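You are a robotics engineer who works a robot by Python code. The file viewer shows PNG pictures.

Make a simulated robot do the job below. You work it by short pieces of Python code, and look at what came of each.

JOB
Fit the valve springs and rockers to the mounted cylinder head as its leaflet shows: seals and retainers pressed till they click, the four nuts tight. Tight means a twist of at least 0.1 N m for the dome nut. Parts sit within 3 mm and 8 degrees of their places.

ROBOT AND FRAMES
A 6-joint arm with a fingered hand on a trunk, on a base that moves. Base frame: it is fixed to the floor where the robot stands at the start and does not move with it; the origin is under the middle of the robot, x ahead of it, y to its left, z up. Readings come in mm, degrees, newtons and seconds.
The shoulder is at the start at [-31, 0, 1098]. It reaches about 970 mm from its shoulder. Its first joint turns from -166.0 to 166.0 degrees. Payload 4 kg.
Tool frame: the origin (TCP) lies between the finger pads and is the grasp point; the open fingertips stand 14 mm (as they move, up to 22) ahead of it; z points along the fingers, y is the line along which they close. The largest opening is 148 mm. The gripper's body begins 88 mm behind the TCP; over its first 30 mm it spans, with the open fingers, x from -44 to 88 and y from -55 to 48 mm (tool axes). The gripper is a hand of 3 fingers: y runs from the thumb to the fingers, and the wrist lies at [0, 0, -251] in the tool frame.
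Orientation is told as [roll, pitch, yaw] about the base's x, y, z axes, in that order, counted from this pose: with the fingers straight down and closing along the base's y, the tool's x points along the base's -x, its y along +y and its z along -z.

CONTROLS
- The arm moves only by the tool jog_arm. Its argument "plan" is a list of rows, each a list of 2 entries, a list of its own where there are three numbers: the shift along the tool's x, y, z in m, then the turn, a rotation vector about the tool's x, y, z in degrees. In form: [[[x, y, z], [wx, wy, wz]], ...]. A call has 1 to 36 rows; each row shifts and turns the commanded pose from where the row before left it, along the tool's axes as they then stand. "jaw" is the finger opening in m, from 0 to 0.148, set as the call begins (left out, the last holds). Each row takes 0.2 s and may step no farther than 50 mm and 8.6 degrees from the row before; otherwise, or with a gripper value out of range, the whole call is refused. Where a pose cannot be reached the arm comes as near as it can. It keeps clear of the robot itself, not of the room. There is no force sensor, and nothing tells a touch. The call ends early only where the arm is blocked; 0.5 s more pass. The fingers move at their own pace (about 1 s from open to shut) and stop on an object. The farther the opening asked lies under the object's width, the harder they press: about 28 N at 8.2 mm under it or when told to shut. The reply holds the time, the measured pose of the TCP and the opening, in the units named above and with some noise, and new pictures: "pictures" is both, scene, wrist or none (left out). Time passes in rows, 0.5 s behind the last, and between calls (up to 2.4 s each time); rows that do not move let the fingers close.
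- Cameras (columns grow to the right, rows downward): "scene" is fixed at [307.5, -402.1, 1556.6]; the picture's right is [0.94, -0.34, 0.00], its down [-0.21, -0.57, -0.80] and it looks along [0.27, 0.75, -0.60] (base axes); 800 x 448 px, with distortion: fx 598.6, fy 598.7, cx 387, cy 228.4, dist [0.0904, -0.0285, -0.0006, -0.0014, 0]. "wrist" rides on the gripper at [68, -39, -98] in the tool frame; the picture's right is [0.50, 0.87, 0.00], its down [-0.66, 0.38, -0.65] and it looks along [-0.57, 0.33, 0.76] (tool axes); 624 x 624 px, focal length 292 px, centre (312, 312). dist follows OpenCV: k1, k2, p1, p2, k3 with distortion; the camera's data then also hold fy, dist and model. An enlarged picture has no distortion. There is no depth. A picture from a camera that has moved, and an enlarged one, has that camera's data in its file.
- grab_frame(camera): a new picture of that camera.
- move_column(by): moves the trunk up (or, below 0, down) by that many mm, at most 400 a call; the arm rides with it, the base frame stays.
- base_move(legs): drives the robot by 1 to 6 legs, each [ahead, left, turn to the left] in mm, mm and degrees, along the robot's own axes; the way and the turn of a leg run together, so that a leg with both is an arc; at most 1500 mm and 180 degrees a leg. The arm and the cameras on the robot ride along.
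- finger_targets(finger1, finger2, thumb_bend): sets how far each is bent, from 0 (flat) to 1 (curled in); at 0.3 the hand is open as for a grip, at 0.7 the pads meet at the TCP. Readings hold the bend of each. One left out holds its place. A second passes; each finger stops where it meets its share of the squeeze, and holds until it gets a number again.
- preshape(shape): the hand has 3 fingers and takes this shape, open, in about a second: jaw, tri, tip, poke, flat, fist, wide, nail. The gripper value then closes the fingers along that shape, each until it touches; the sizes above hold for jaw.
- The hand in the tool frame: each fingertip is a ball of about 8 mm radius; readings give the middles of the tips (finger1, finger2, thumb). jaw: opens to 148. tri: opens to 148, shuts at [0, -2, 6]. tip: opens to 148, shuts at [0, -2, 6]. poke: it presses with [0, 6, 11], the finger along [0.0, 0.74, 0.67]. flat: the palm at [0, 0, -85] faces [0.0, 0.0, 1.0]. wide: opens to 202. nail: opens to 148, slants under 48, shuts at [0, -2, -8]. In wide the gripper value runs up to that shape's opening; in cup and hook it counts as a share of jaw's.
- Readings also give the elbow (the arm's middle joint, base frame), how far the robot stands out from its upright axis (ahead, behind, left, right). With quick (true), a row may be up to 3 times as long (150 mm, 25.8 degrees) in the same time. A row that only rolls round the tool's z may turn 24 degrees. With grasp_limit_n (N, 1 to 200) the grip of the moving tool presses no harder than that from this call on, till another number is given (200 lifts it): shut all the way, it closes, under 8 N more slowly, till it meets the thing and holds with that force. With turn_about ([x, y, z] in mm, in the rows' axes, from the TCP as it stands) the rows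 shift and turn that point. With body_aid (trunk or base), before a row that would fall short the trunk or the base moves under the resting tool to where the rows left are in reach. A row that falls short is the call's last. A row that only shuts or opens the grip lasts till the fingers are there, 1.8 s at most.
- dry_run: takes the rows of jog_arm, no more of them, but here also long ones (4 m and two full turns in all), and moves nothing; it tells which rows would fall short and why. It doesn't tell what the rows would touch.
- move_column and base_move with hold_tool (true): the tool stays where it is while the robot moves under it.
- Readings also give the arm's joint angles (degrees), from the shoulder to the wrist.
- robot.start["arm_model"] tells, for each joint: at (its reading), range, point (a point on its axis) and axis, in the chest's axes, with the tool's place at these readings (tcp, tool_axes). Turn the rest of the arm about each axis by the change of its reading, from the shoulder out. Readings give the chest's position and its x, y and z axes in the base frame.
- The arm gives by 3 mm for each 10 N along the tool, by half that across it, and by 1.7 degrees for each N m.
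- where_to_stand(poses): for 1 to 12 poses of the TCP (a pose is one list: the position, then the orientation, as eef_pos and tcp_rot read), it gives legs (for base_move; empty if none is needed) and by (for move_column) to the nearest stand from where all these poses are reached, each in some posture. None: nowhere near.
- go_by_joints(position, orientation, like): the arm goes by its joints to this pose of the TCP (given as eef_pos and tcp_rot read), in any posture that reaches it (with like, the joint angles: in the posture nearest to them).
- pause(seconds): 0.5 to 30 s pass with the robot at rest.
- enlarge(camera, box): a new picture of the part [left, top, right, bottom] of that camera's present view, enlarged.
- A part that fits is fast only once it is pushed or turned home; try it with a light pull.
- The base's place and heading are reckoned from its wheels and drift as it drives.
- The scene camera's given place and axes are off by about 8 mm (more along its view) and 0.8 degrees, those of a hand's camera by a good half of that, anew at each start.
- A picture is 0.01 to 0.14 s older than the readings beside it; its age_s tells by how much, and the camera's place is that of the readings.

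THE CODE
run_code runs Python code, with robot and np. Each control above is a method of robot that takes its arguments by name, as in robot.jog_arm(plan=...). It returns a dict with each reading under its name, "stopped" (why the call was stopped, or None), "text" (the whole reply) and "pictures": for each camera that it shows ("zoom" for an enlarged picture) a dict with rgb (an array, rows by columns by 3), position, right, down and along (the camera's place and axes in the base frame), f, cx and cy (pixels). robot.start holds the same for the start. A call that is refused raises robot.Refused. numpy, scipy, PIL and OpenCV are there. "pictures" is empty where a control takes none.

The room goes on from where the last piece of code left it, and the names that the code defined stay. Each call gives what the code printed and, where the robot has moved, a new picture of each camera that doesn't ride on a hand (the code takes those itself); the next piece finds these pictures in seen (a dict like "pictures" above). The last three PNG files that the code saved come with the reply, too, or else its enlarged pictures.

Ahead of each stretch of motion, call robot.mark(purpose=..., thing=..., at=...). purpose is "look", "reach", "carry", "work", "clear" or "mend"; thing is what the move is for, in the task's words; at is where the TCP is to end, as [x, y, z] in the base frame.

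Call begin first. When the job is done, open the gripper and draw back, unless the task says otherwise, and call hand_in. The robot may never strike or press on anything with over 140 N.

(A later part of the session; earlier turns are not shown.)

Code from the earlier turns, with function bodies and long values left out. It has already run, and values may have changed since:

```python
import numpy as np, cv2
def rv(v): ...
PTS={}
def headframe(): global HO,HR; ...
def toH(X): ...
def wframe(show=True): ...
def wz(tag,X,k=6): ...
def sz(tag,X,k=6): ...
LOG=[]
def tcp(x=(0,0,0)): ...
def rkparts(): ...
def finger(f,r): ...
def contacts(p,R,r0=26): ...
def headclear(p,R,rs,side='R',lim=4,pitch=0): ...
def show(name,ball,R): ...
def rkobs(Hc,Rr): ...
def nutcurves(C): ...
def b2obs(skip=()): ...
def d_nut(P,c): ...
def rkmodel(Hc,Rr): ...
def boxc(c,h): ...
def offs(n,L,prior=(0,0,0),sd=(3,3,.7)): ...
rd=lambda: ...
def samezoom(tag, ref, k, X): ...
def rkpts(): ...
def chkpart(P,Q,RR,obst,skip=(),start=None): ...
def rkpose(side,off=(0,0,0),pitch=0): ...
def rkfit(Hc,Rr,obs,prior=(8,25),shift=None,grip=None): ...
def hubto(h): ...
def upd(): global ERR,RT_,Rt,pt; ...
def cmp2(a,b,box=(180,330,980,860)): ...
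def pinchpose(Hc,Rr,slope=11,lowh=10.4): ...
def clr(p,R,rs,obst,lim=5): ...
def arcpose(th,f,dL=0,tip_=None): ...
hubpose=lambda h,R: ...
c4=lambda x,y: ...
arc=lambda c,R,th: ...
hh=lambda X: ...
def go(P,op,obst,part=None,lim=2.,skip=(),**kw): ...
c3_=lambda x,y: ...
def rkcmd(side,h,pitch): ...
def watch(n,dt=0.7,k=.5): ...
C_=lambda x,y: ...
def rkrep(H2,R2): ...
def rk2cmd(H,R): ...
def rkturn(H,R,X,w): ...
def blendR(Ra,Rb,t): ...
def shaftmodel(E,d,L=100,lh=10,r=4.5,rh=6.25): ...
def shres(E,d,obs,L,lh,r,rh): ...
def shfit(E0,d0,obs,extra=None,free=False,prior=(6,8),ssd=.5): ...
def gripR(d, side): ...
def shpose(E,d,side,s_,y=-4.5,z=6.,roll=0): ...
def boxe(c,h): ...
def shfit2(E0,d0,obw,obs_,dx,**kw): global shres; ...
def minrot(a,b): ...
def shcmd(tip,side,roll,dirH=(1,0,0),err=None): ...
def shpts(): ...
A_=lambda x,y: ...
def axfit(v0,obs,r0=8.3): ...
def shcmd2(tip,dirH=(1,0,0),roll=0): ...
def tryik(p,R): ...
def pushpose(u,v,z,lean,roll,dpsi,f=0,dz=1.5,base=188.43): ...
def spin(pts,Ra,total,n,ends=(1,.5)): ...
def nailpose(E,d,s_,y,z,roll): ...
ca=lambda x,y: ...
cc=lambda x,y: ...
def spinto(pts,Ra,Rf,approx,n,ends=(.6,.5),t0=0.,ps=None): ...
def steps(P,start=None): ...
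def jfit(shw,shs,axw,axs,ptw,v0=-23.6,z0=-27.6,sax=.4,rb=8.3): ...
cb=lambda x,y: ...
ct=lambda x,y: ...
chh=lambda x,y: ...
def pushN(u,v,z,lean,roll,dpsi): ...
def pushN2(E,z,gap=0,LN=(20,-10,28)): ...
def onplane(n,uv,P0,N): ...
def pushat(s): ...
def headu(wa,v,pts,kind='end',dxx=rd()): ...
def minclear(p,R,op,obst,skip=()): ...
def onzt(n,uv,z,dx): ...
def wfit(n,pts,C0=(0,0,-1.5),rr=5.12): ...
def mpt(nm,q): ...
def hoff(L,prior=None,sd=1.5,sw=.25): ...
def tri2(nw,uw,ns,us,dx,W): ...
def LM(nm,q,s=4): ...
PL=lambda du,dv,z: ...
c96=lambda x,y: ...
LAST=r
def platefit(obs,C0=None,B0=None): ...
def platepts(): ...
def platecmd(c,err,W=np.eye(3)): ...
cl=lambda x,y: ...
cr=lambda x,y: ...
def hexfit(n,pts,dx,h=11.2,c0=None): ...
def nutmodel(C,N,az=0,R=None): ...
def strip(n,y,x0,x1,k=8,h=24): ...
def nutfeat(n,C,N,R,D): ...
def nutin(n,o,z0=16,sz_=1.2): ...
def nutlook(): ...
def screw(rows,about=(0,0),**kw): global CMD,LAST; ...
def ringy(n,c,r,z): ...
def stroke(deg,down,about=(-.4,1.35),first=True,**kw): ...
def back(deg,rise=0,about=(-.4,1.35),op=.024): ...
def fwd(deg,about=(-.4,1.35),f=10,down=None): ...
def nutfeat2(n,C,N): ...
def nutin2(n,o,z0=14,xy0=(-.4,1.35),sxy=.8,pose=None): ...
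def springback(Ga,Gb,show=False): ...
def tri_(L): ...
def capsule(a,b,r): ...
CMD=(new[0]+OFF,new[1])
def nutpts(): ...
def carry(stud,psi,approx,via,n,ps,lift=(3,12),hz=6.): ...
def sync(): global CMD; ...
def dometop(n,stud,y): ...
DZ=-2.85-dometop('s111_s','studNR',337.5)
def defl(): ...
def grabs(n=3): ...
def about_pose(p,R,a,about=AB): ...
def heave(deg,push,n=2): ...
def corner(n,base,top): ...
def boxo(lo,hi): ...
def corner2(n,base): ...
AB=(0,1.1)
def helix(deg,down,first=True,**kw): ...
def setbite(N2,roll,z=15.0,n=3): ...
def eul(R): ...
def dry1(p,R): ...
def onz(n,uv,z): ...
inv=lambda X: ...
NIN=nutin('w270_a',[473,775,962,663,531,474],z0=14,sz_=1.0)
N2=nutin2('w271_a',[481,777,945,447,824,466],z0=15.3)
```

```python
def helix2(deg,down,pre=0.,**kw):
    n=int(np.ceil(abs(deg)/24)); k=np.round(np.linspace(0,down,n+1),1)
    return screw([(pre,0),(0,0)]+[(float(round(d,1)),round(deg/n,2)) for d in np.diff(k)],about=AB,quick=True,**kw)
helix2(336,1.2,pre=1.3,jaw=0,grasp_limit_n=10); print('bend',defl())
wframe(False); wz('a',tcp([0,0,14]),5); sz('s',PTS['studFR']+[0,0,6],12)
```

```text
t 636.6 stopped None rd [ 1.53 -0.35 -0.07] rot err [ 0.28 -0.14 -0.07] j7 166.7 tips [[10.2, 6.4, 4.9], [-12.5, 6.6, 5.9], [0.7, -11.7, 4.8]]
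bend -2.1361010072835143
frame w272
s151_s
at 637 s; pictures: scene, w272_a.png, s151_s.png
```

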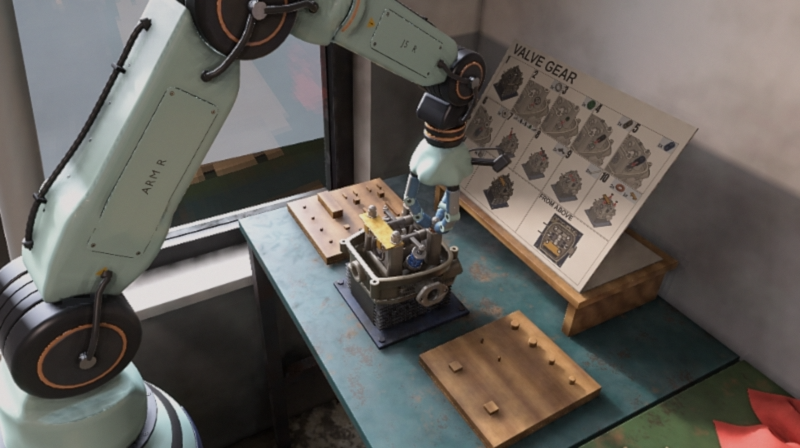

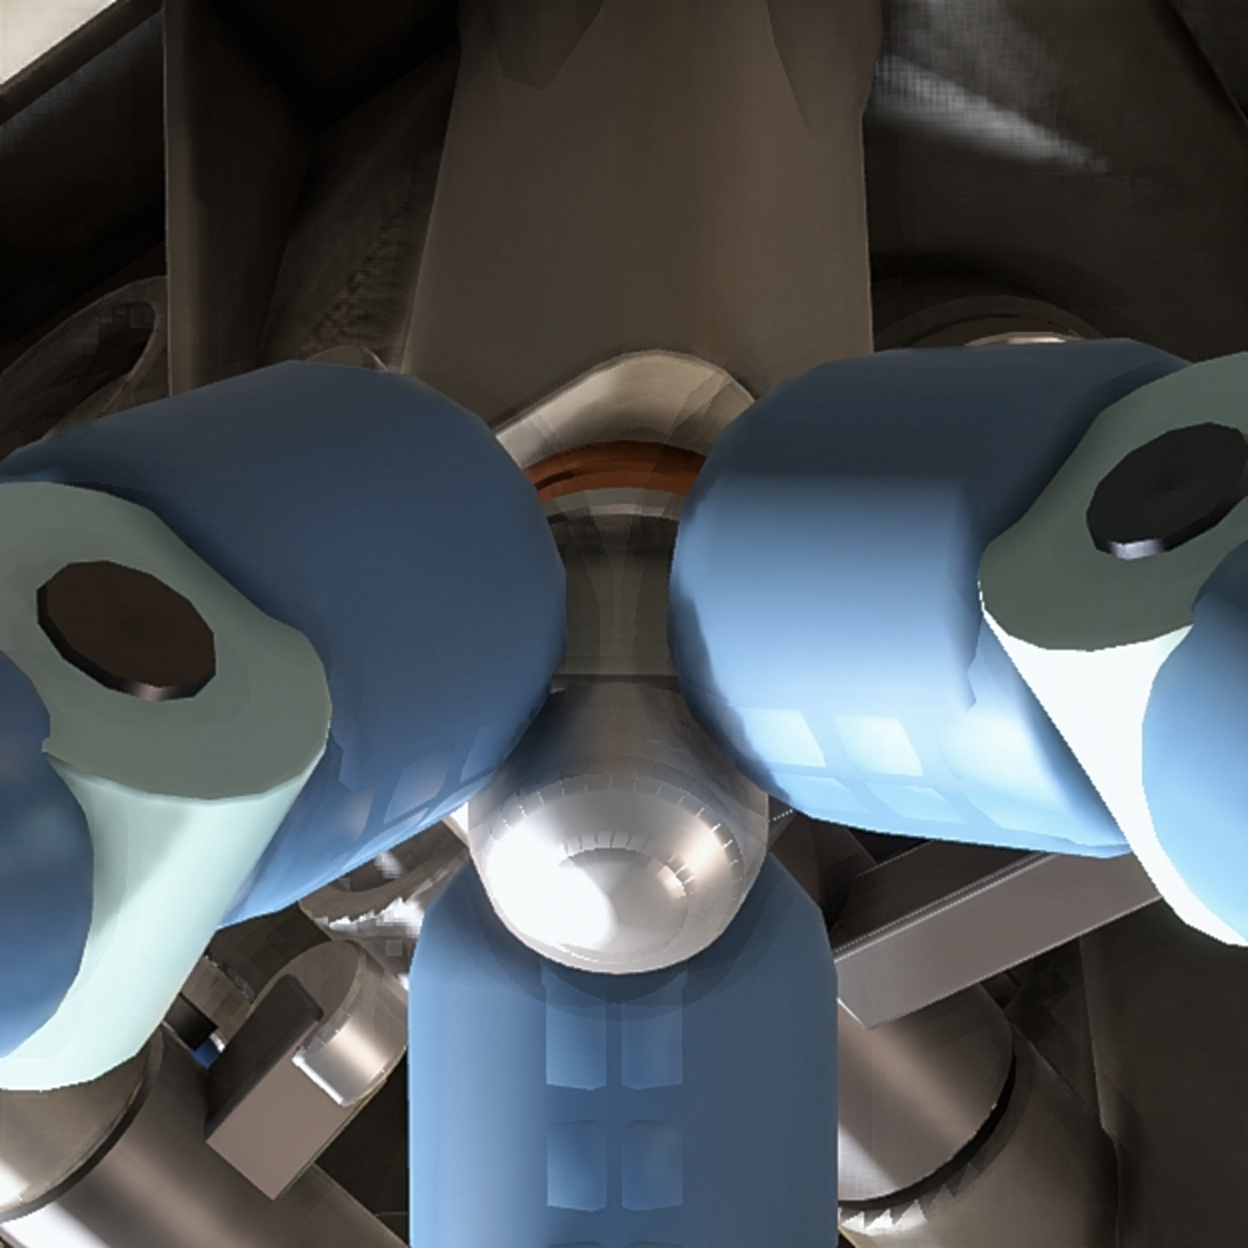

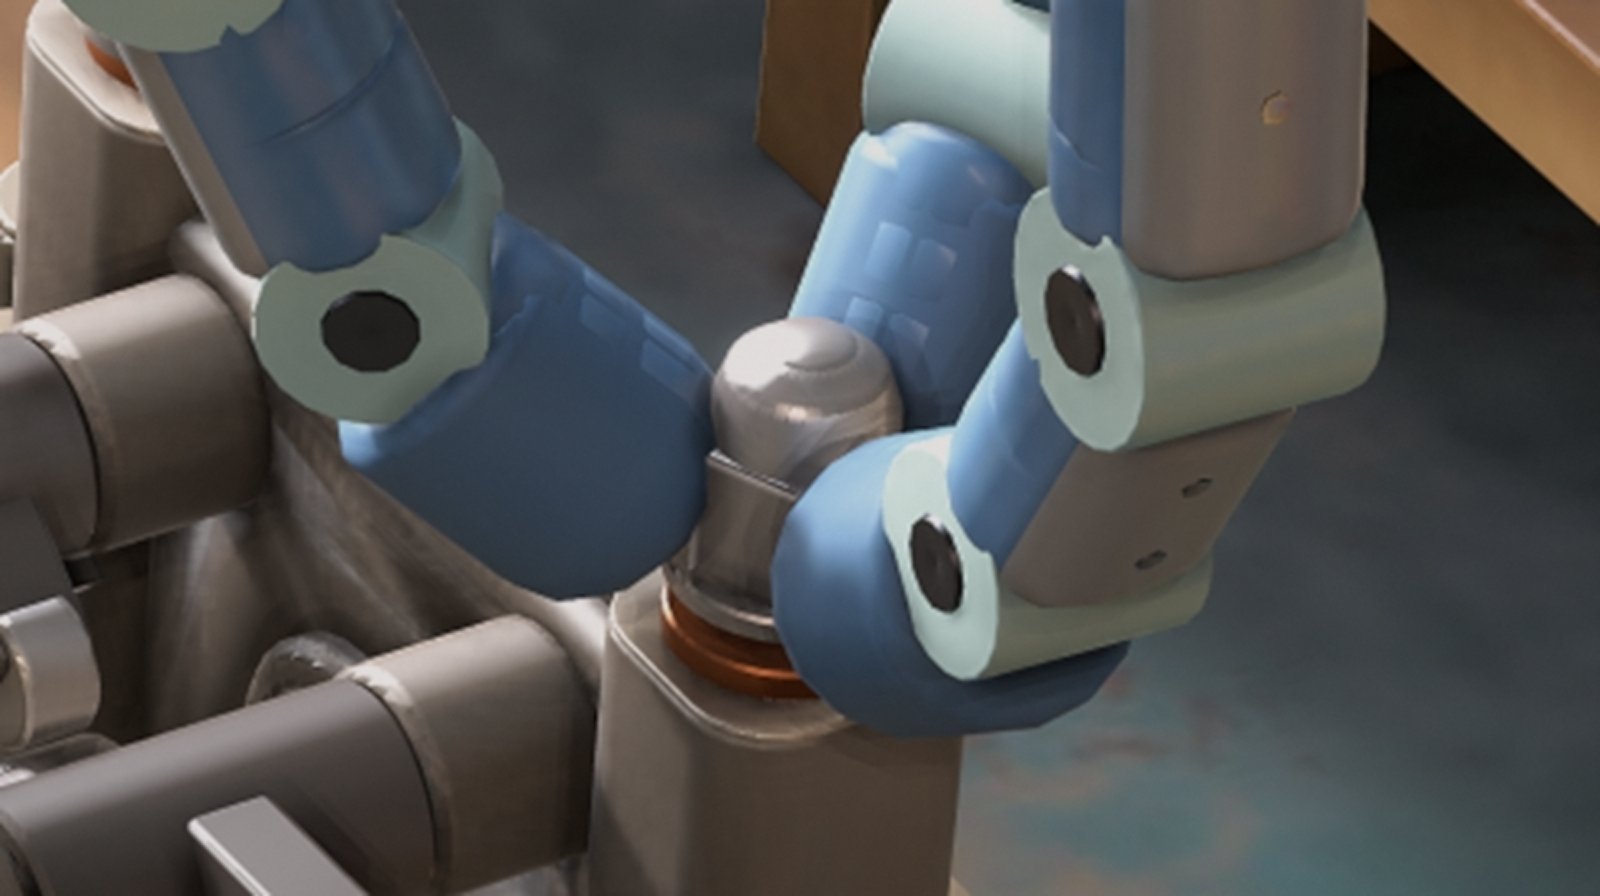

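```python
zz=dometop('s151_s','studFR',317.5)+DZ; print('base z',zz)
NIN=nutin('w272_a',[468,769,973,675,545,489],z0=14.5,sz_=1.0); print(toH(CMD[0]))
assert -4.8<zz<-3.6
helix(-336,-.6,jaw=.024)
helix(336,1.2,jaw=0,grasp_limit_n=10); print('bend',defl())
wframe(False); wz('a',tcp([0,0,14]),5); sz('s',PTS['studFR']+[0,0,6],12)
```

```text
base z -3.9470249392381485
nut base in tool [-1.46  1.03 14.15] tilt [-0.2 -0. ] sd [0.24 0.27 0.3  0.79 1.25] res [-0.6  0.5 -0.4  0.2  1.3 -1.2]
[ 38.23 -39.2   10.46]
t 640.7 stopped None rd [-2.19 -0.38 -0.57] rot err [-0.04  0.17 -0.17] j7 -169.3 tips [[16.6, 9.6, 5.9], [-17.2, 9.4, 4.5], [0.1, -18.6, 4.8]]
t 644.7 stopped None rd [-0.14 -0.71 -0.27] rot err [0.08 0.06 0.13] j7 167.1 tips [[9.1, 7.2, 4.2], [-11.6, 7.1, 5.6], [0.2, -12.8, 4.4]]
bend -3.440923959526984
frame w273
s152_s
at 645 s; pictures: scene, w273_a.png, s152_s.png
```

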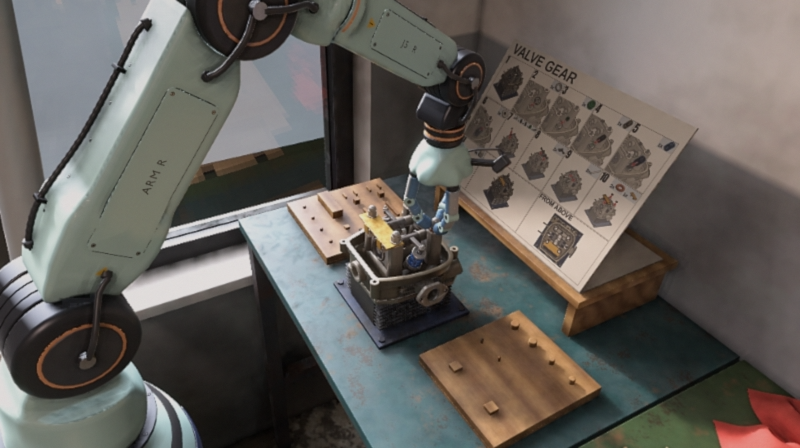

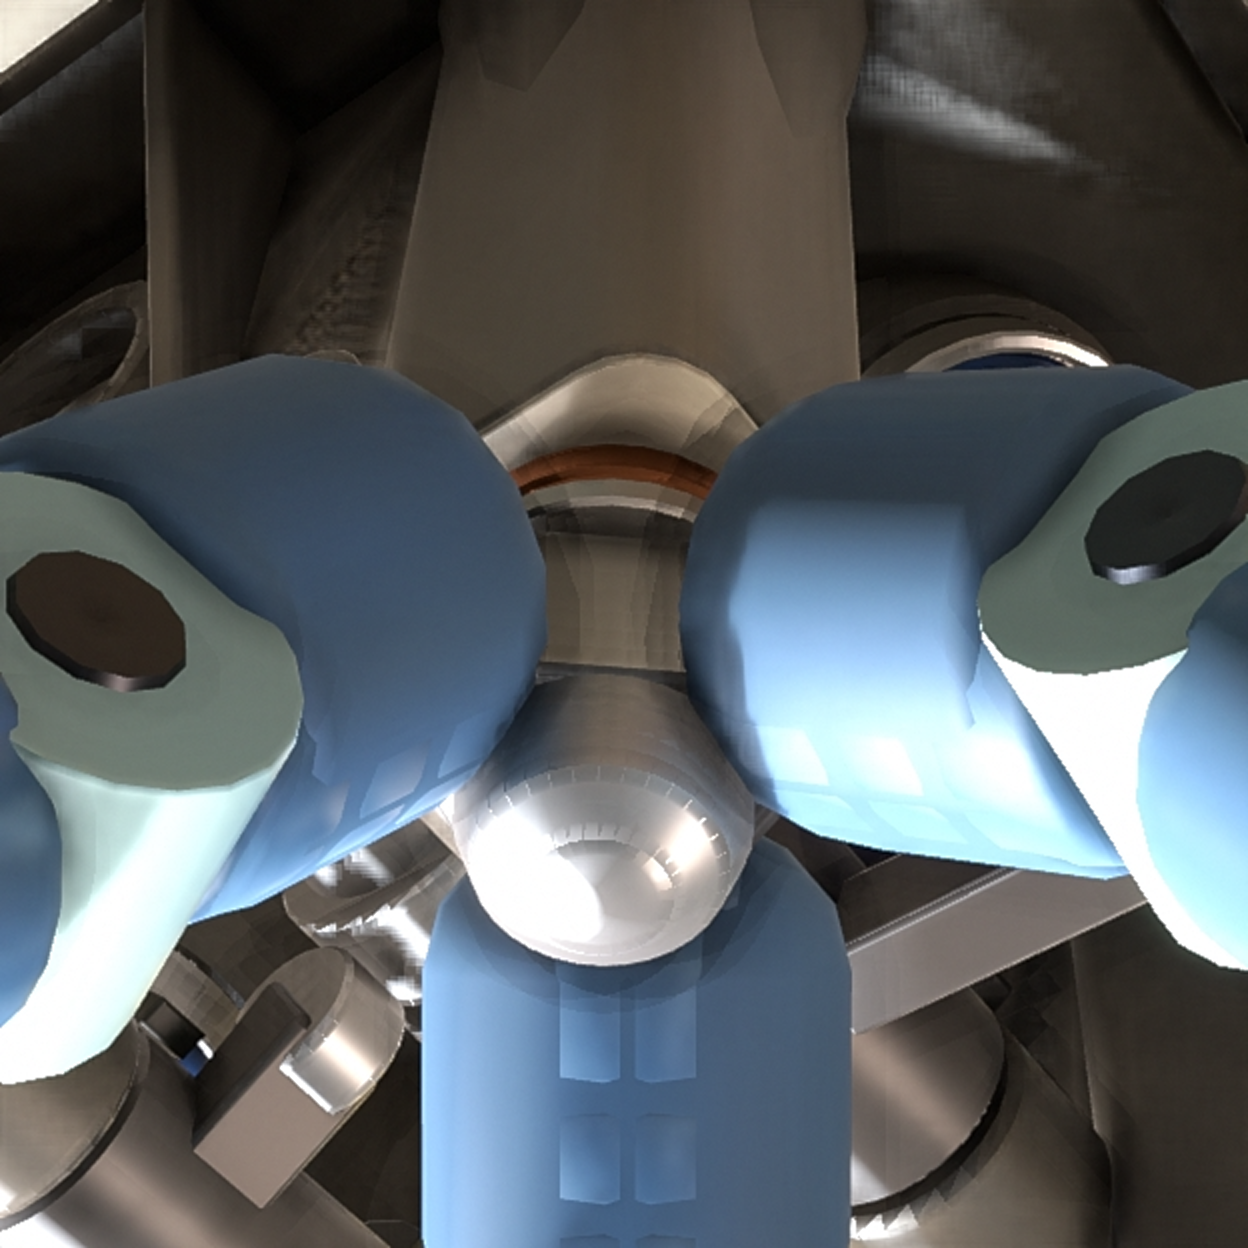

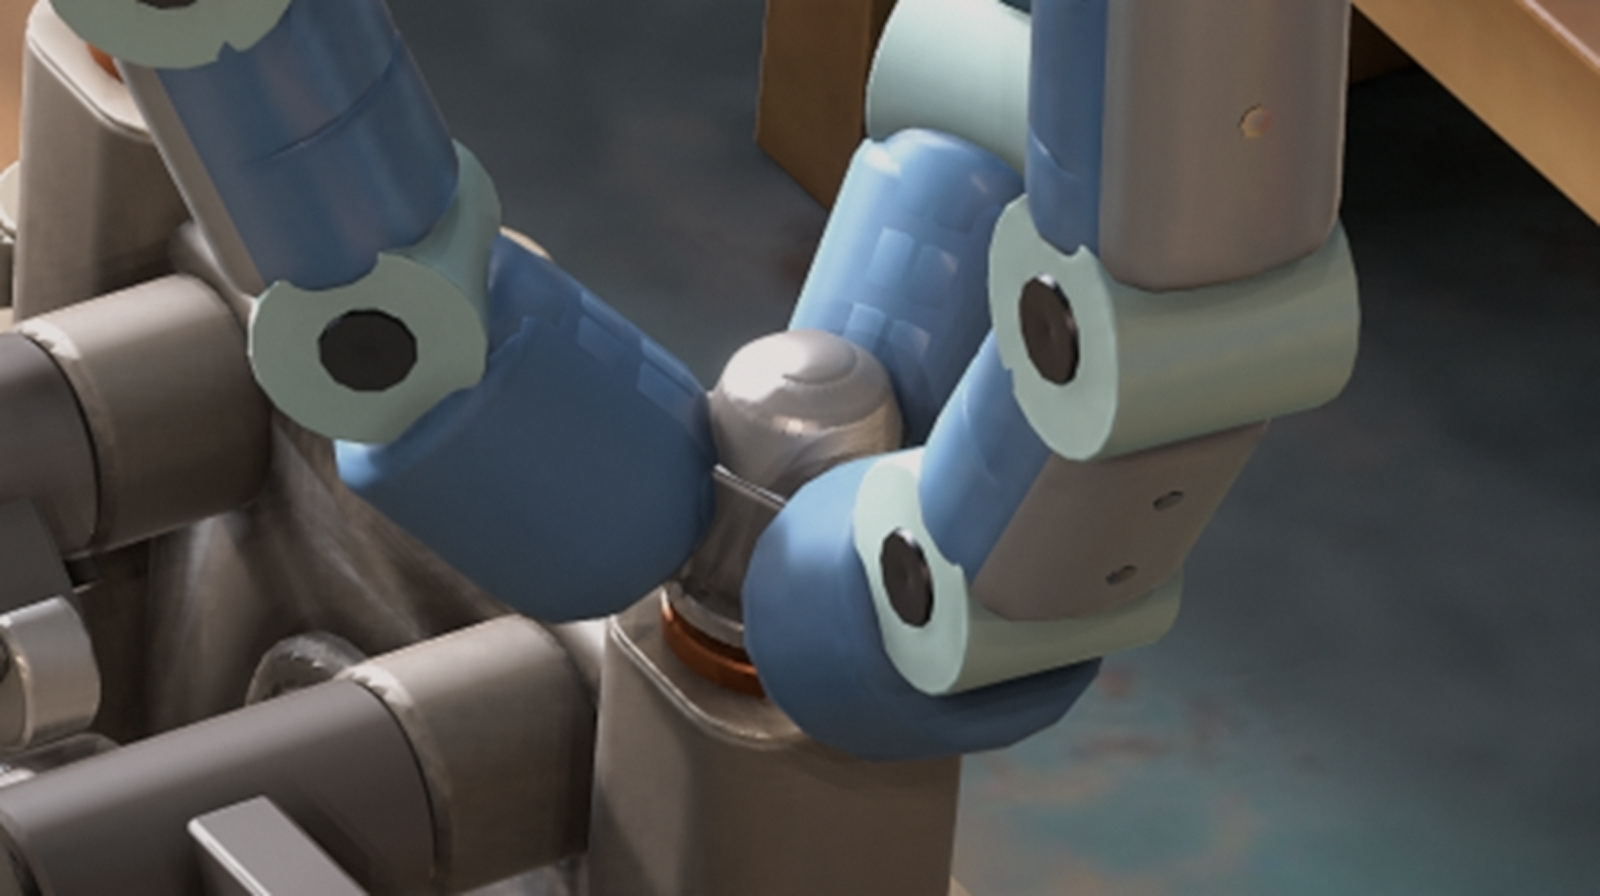

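```python
zz=dometop('s152_s','studFR',330.5)+DZ; print('base z',zz)
NIN=nutin('w273_a',[453,754,966,666,535,479],z0=14.5,sz_=1.0); sync()
print('axis by CMD',toH(CMD[0]+CMD[1]@np.array([*AB,0])).round(2),'nut by CMD',toH(CMD[0]+CMD[1]@NIN).round(2))
print(LAST['joint angles'],LAST['chest position'])
```

```text
base z -5.035499134912649
nut base in tool [-1.15  0.25 13.98] tilt [-0.7 -0.4] sd [0.25 0.26 0.3  0.79 1.24] res [-1.   1.  -0.9  0.3  1.7 -1.1]
   drift [ 0.06 -0.07  0.  ] CMD [ 38.29 -39.28   9.86]
axis by CMD [ 37.29 -39.75   9.86] nut by CMD [ 37.57 -38.35  -4.11]
[-18.9, 22.1, 0.0, 92.3, -3.6, 57.1, 167.1] [133.0, 131.3, 1101.0]
at 645 s; pictures: scene
```

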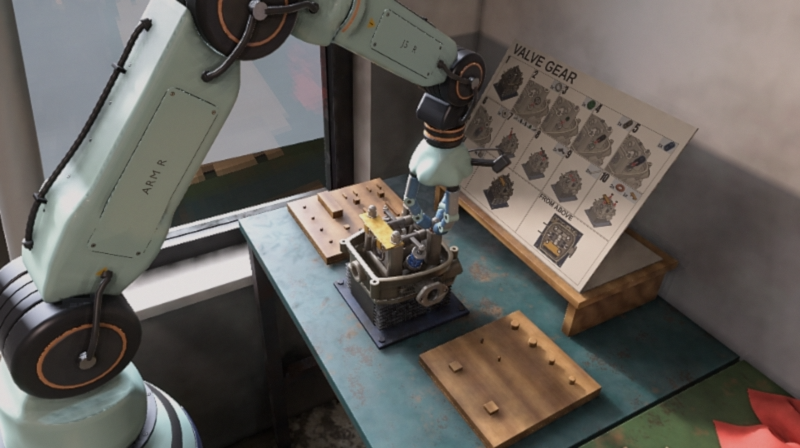

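```python
def helix3(deg,down,shift,**kw):
    """wind with a small sideways shift (head frame) spread over the second and third row"""
    global CMD,LAST
    n=int(np.ceil(abs(deg)/24)); k=np.diff(np.round(np.linspace(0,down,n+1),1)); a=round(deg/n,2); c=np.array([*AB,0.])
    p,R=CMD; q=p+R@c; s=np.round((HR@np.array(shift,float))@R,1)
    rows=[(s,0.)]+[(np.array([0,0,round(d,1)]),a) for d in k]
    r=robot.jog_arm(plan=[[(t/1000).tolist(),[0,0,a_]] for t,a_ in rows],turn_about=c.tolist(),quick=True,**kw); LAST=r
    for t,a_ in rows: q=q+R@t; R=R@rv([0,0,a_])
    CMD=(q-R@c,R); LOG.append(('helix3',deg))
    print('t',r['time_s'],'stopped',r['stopped'],'rd',(rd()@HR).round(2),'j7',r['joint angles'][6],'tips',r['fingertips'])
    if 'out of reach' in r['text'] or r['stopped']: print('!!!',r['text'])
helix3(-336,-.3,[0,1.0,0],jaw=.024)
helix(336,1.2,jaw=0,grasp_limit_n=10); print('bend',defl())
wframe(False); wz('a',tcp([0,0,14]),5); sz('s',PTS['studFR']+[0,0,6],12)
```

```text
t 648.7 stopped None rd [-0.57  0.99  0.53] j7 -169.1 tips [[16.7, 10.2, 5.9], [-17.0, 10.2, 5.2], [-0.1, -19.9, 5.1]]
t 652.6 stopped None rd [-0.68 -0.23 -0.07] rot err [-0.01  0.07  0.02] j7 167.1 tips [[10.6, 6.6, 5.4], [-12.5, 6.2, 4.3], [0.5, -11.0, 5.9]]
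bend -2.763347724347483
frame w274
s153_s
at 653 s; pictures: scene, w274_a.png, s153_s.png
```

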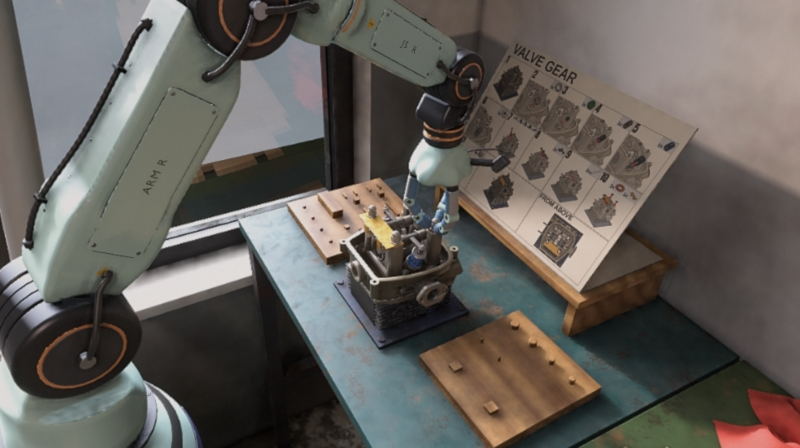

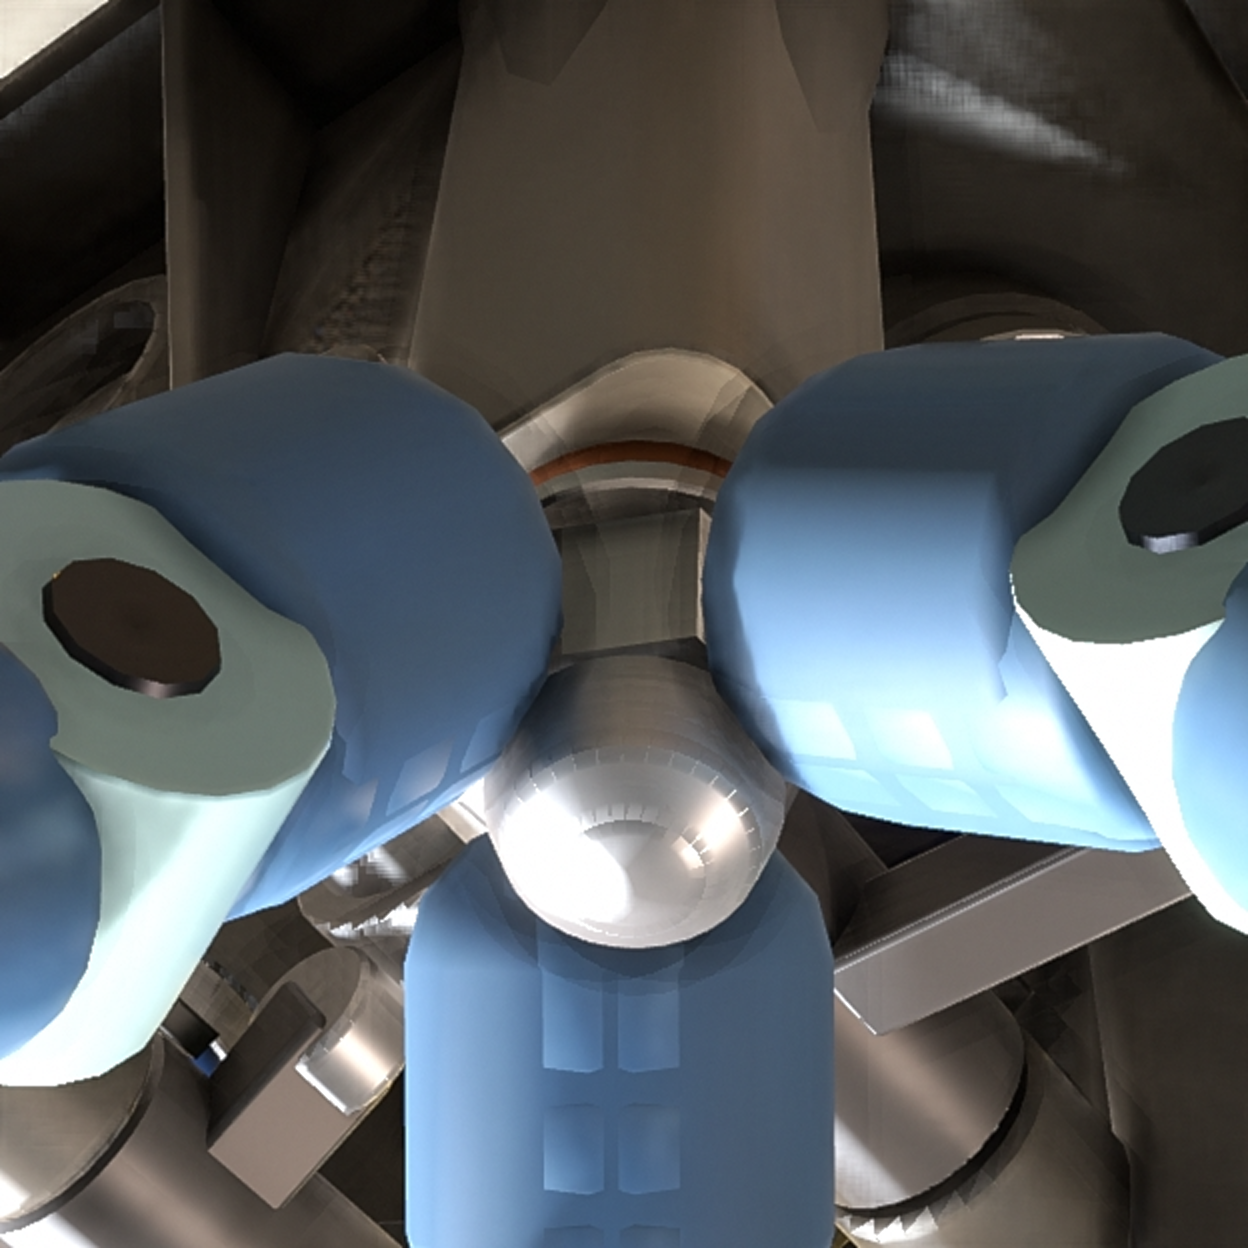

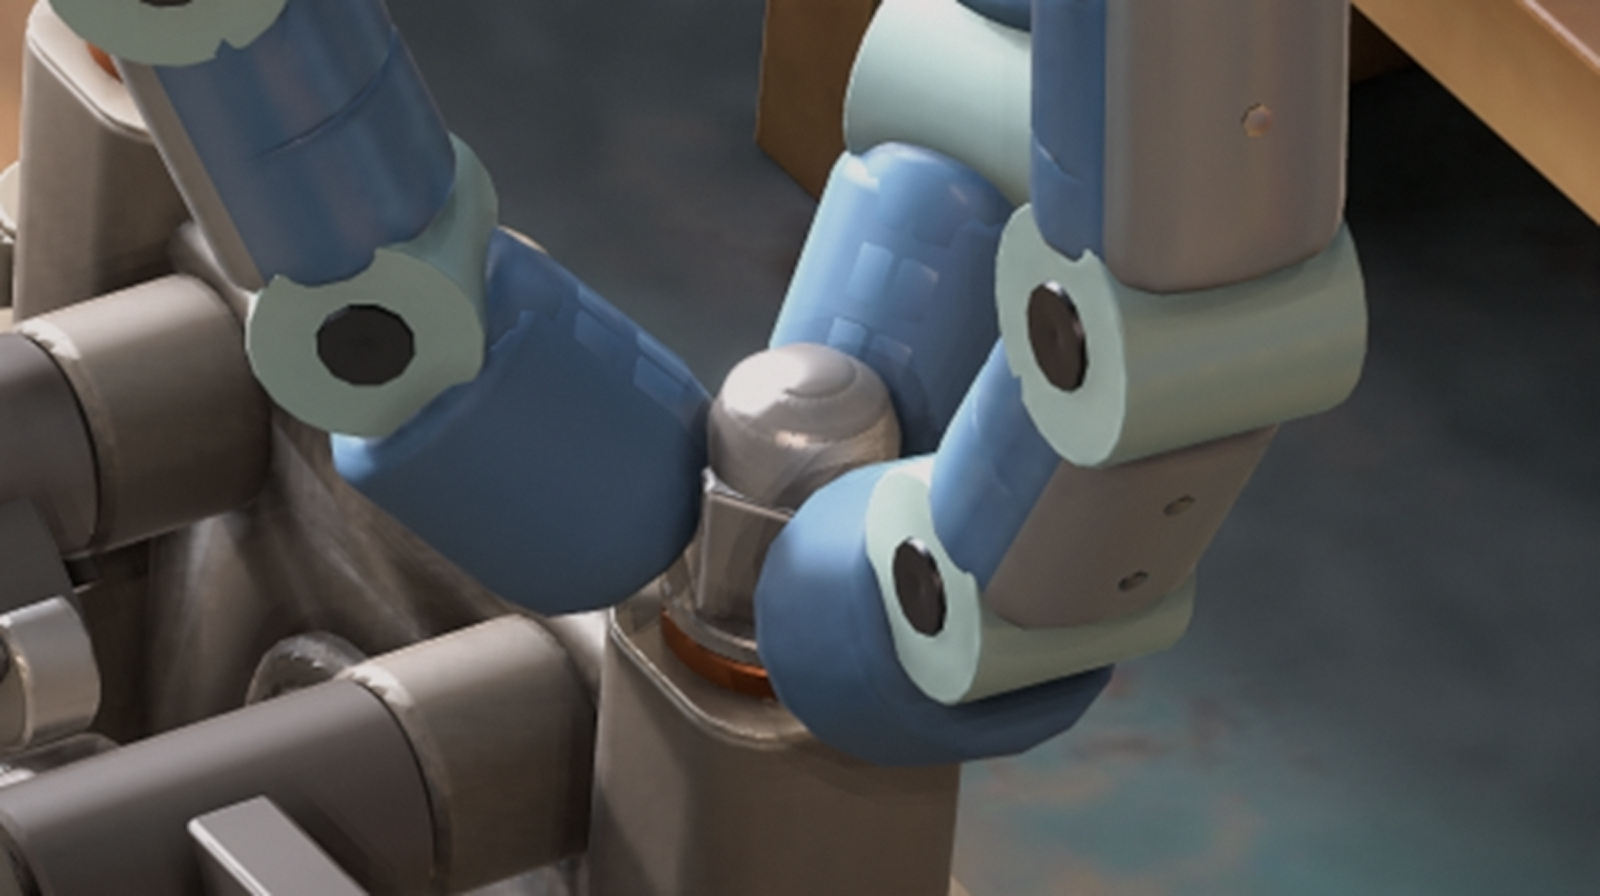

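```python
zz=dometop('s153_s','studFR',343)+DZ; zf=[dometop(n_,'studFL',y)+DZ for n_,y in(('s148_s',282),('s147_s',302),('s145_s',239))]
print('base z',zz,'FL',zf,'deg left',(zz-np.mean(zf))/1.25*360)
NIN=nutin('w274_a',[484,785,948,np.nan,np.nan,463],z0=14.5,sz_=1.0); sync(); print(toH(CMD[0]))
print([l for l in LOG[-90:] if l[0]=='screw' and len(l[1])<14][-14:])
```

```text
base z -6.082108938445821 FL [-6.719737153948133, -6.771385176839666, -6.685559049189707] deg left 185.31403820544392
nut base in tool [-0.41  1.14 14.9 ] tilt [-0.3  0.5] sd [0.25 0.27 0.37 1.18 1.39] res [-0.5  0.5 -0.   0.   0.   0. ]
   drift [-0.04  0.02 -0.04] CMD [ 38.22 -38.28   8.93]
[ 38.22 -38.28   8.93]
[('screw', [(0, 0)]), ('screw', [(0, 0)]), ('screw', [(0, 0), (0.0, -22.88), (0.1, -22.88), (0.0, -22.88), (0.1, -22.88), (0.0, -22.88), (0.0, -22.88), (0.1, -22.88), (0.0, -22.88)]), ('screw', [(0, 0), (0.1, 24.0), (0.0, 24.0), (0.1, 24.0)]), ('screw', [(0, 20)]), ('screw', [(0, 20)]), ('screw', [(0, 20)]), ('screw', [(0, 20)]), ('screw', [(0, 15), (0, 15)]), ('screw', [(0, 0), (0.0, -20.5), (0.0, -20.5), (0.0, -20.5), (0.0, -20.5), (0.0, -20.5), (0.0, -20.5)]), ('screw', [(0, 0), (0, 20), (0, 20)]), ('screw', [(0, 0)]), ('screw', [(0, 0)]), ('screw', [(0, 0)])]
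at 653 s; pictures: scene
```

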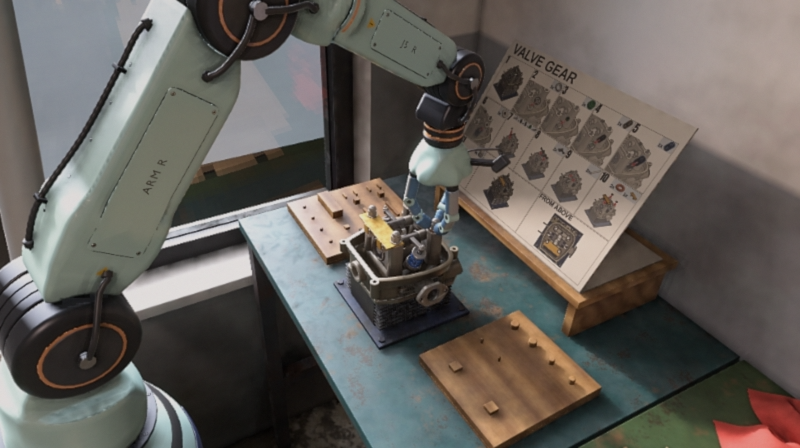

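```python
helix(-308,-.1,jaw=.024)
wframe(False); wz('a',tcp([0,0,14]),5)
```

```text
t 656.6 stopped None rd [-0.07 -0.27  1.56] rot err [ 0.08 -0.   -0.21] j7 -141.3 tips [[17.2, 10.3, 6.2], [-18.5, 10.2, 5.6], [-0.6, -19.3, 6.4]]
frame w275
at 657 s; pictures: scene, w275_a.png
```

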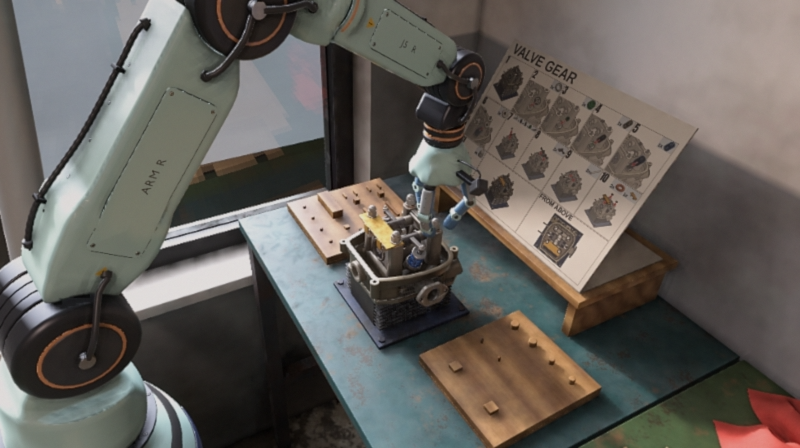

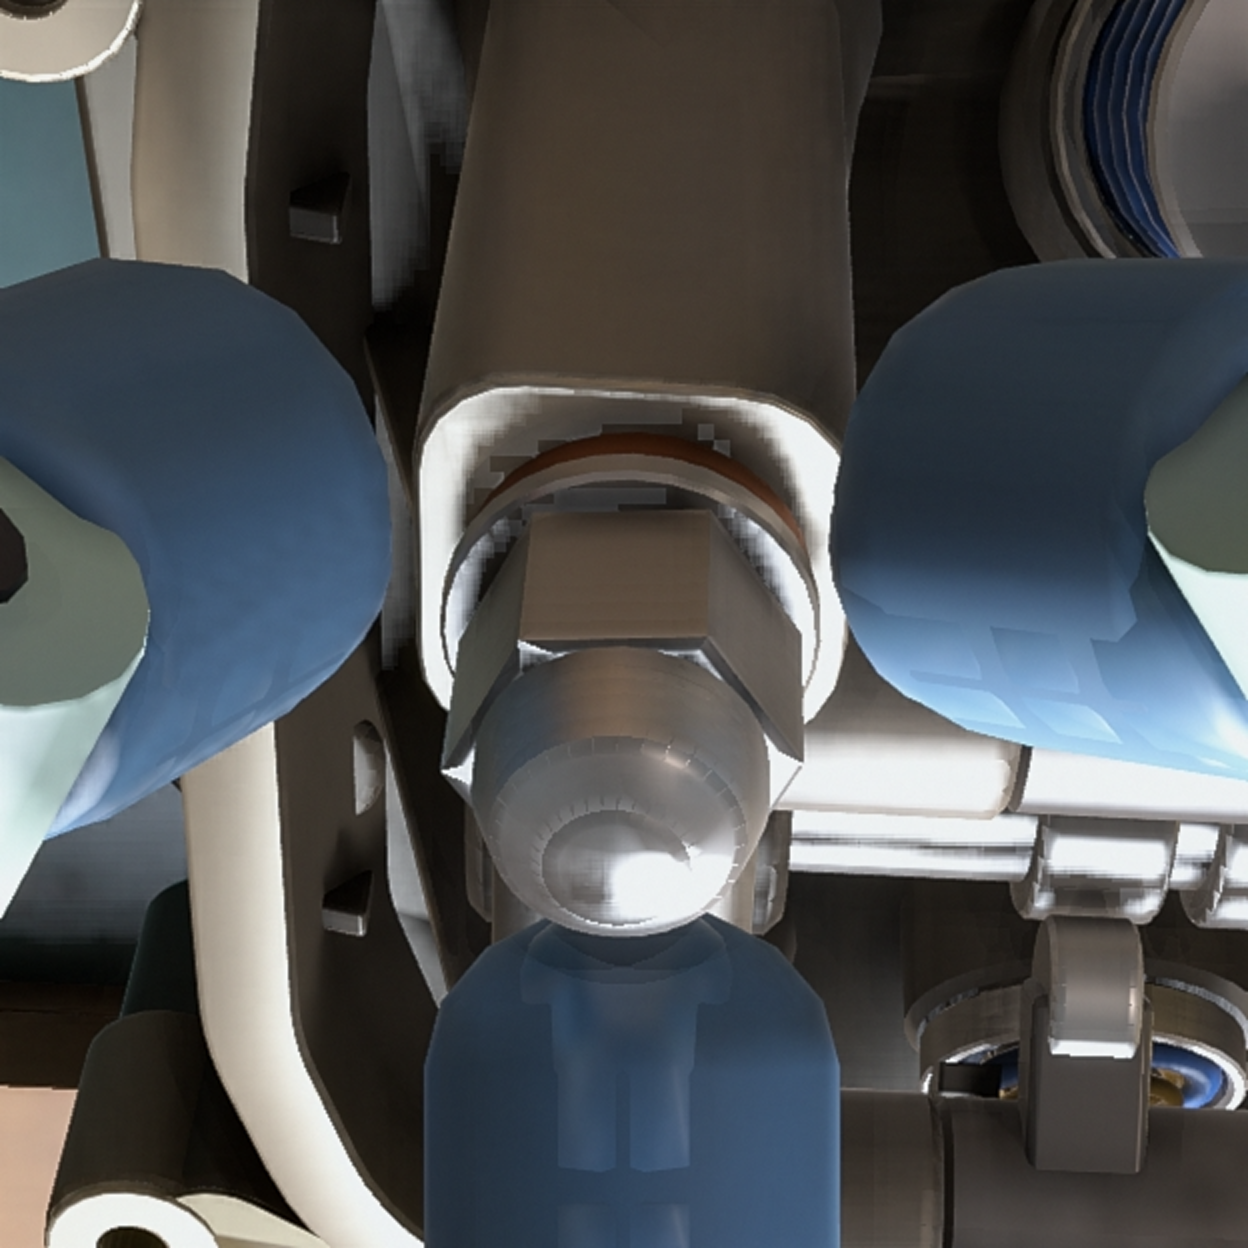

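```python
N2=nutin('w275_a',[473,769,937,640,514,454],z0=15.3,sz_=1.0)
pre=float(round(max(0,N2[2]-15.1),1)); print(pre)
screw([(pre,0),(0,0),(.1,24),(.1,24),(.1,24),(.1,24),(0,20)],about=AB,quick=True,jaw=0,grasp_limit_n=200); tot=116; print('turned',tot,'bend',round(defl(),1),LAST['grip_width'])
while defl()<5 and tot<290:
    screw([(.1 if (tot//20)%2 else 0,20)],about=AB); tot+=20; print('turned',tot,'bend',round(defl(),1),LAST['grip_width'])
wframe(False); wz('a',tcp([0,0,14]),5); sz('s',PTS['studFR']+[0,0,6],12)
```

```text
nut base in tool [-0.84  0.84 15.97] tilt [-0.7 -0.2] sd [0.25 0.26 0.31 0.79 1.25] res [-1.6  1.6 -0.7  0.3 -0.4  0.7]
0.9
t 658.9 stopped None rd [ 0.38  0.62 -0.93] rot err [-0.19  0.12  0.39] j7 -24.9 tips [[8.7, 6.4, 5.5], [-9.6, 7.0, 5.2], [0.6, -11.4, 5.1]]
turned 116 bend -0.1 9.2
t 659.6 stopped None rd [ 0.38  0.51 -0.93] rot err [-0.08  0.22  0.19] j7 -5.1 tips [[8.7, 6.4, 5.5], [-9.6, 7.0, 5.2], [0.5, -10.1, 5.6]]
turned 136 bend -0.1 9.2
t 660.3 stopped None rd [ 0.35  0.24 -0.93] rot err [-0.18  0.41  0.49] j7 15.2 tips [[8.7, 6.4, 5.5], [-9.6, 7.0, 5.2], [0.5, -10.1, 5.6]]
turned 156 bend -0.1 9.3
t 660.8 stopped None rd [ 0.05 -0.2  -0.83] rot err [-0.28  0.5  -0.01] j7 34.9 tips [[9.9, 4.0, 4.5], [-8.7, 7.8, 4.9], [-0.4, -11.0, 4.0]]
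turned 176 bend 9.9 9.3
frame w276
s154_s
at 661 s; pictures: scene, w276_a.png, s154_s.png
```

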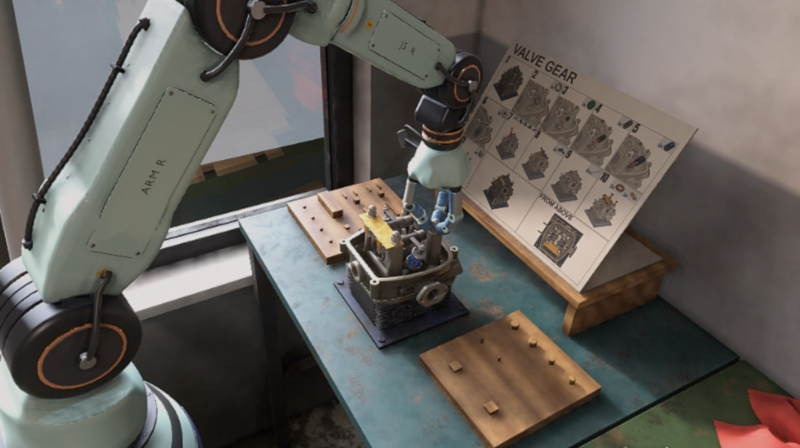

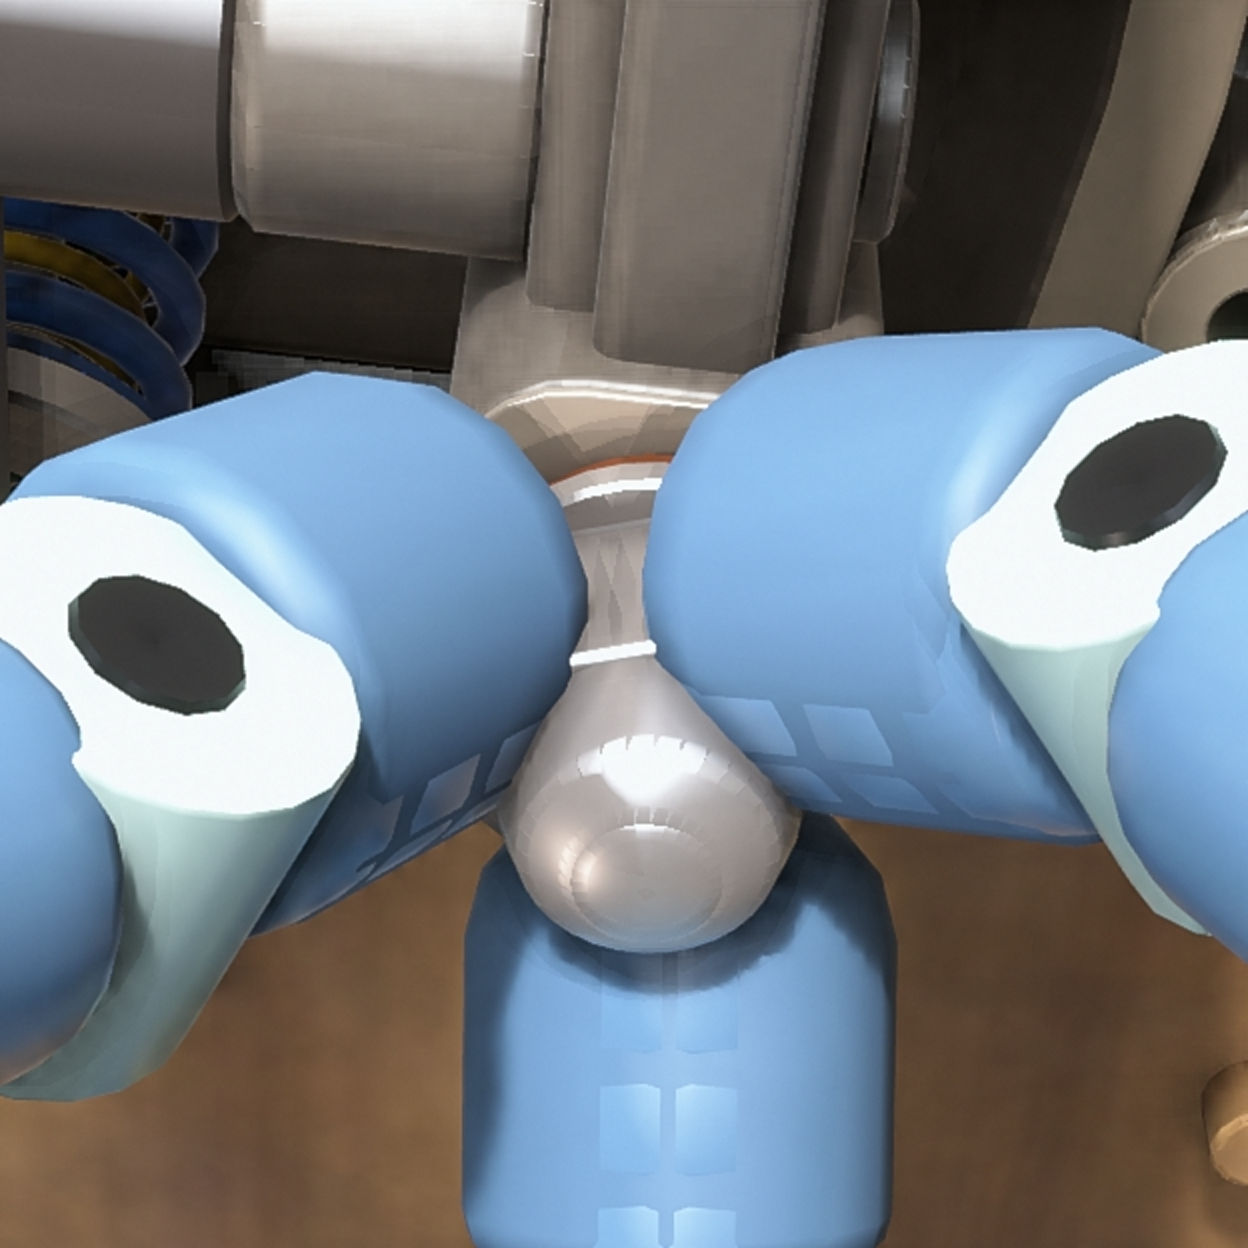

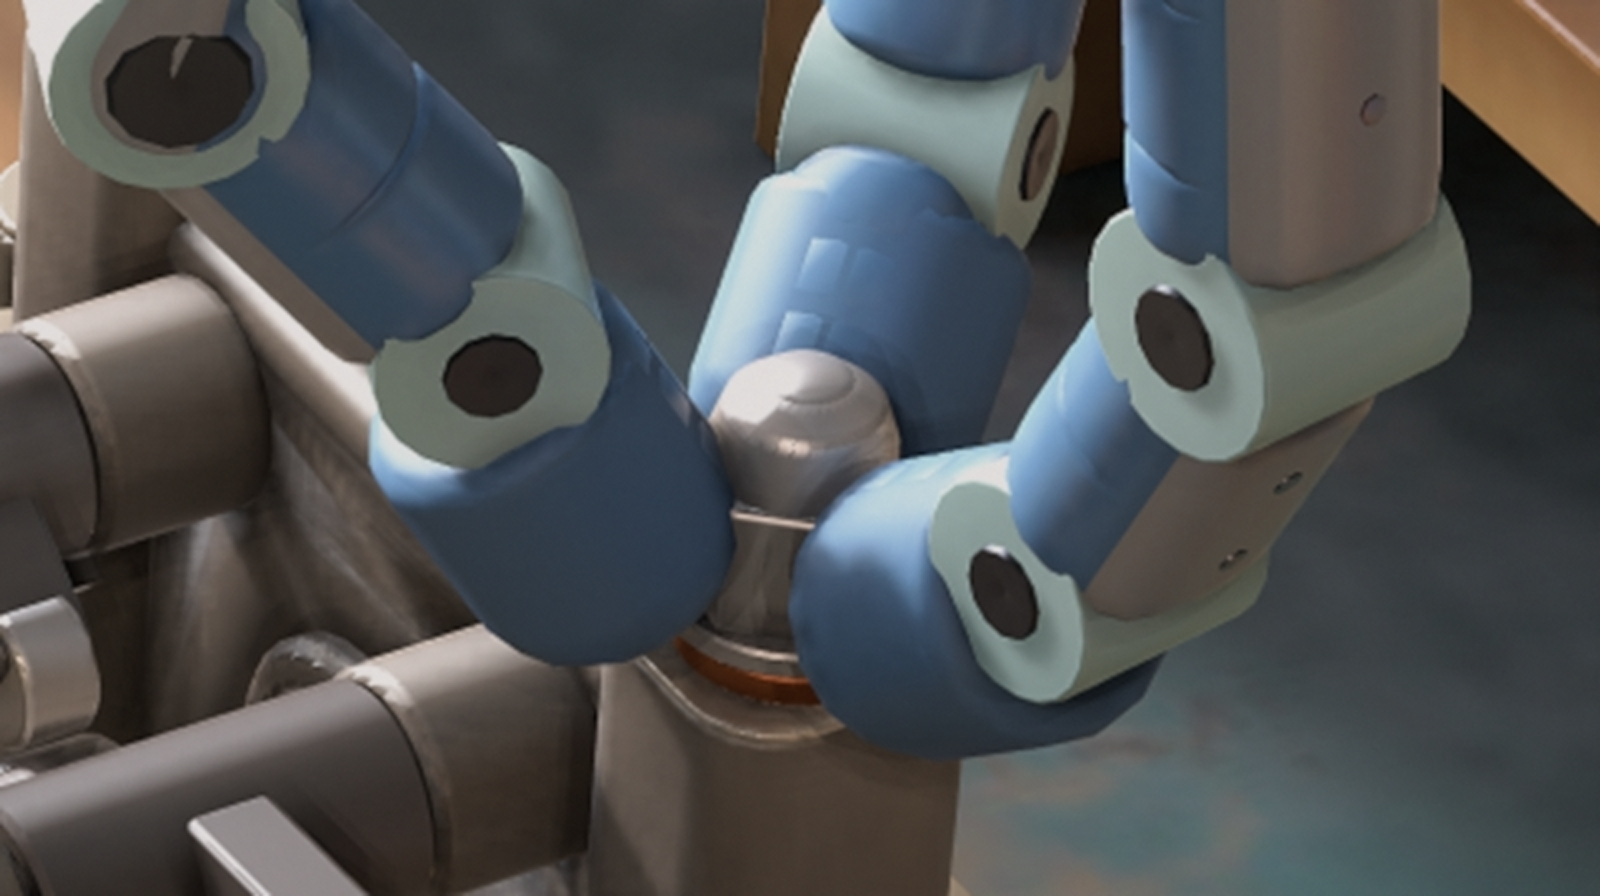

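```python
print('base z',dometop('s154_s','studFR',350)+DZ)
heave(9,3)
G1=grabs(); wframe(False); wz('a',tcp([0,0,14]),5); sz('s',PTS['studFR']+[0,0,6],12)
```

```text
base z -6.668210428424398
t 661.6 pos [667.8 298.4 989.7] rot [0.2, -0.1, -113.1] grip 9.3 | meas-cmd (tool) [-4.48  0.23  1.13] [-0.18 -0.1  -0.01] stopped None
rd (tool) [-3.17  0.75  0.93] bend 9.9 [[9.9, 4.0, 4.5], [-8.7, 7.8, 4.9], [-0.4, -11.0, 4.0]]
frame w277
s155_s
at 662 s; pictures: scene, w277_a.png, s155_s.png
```

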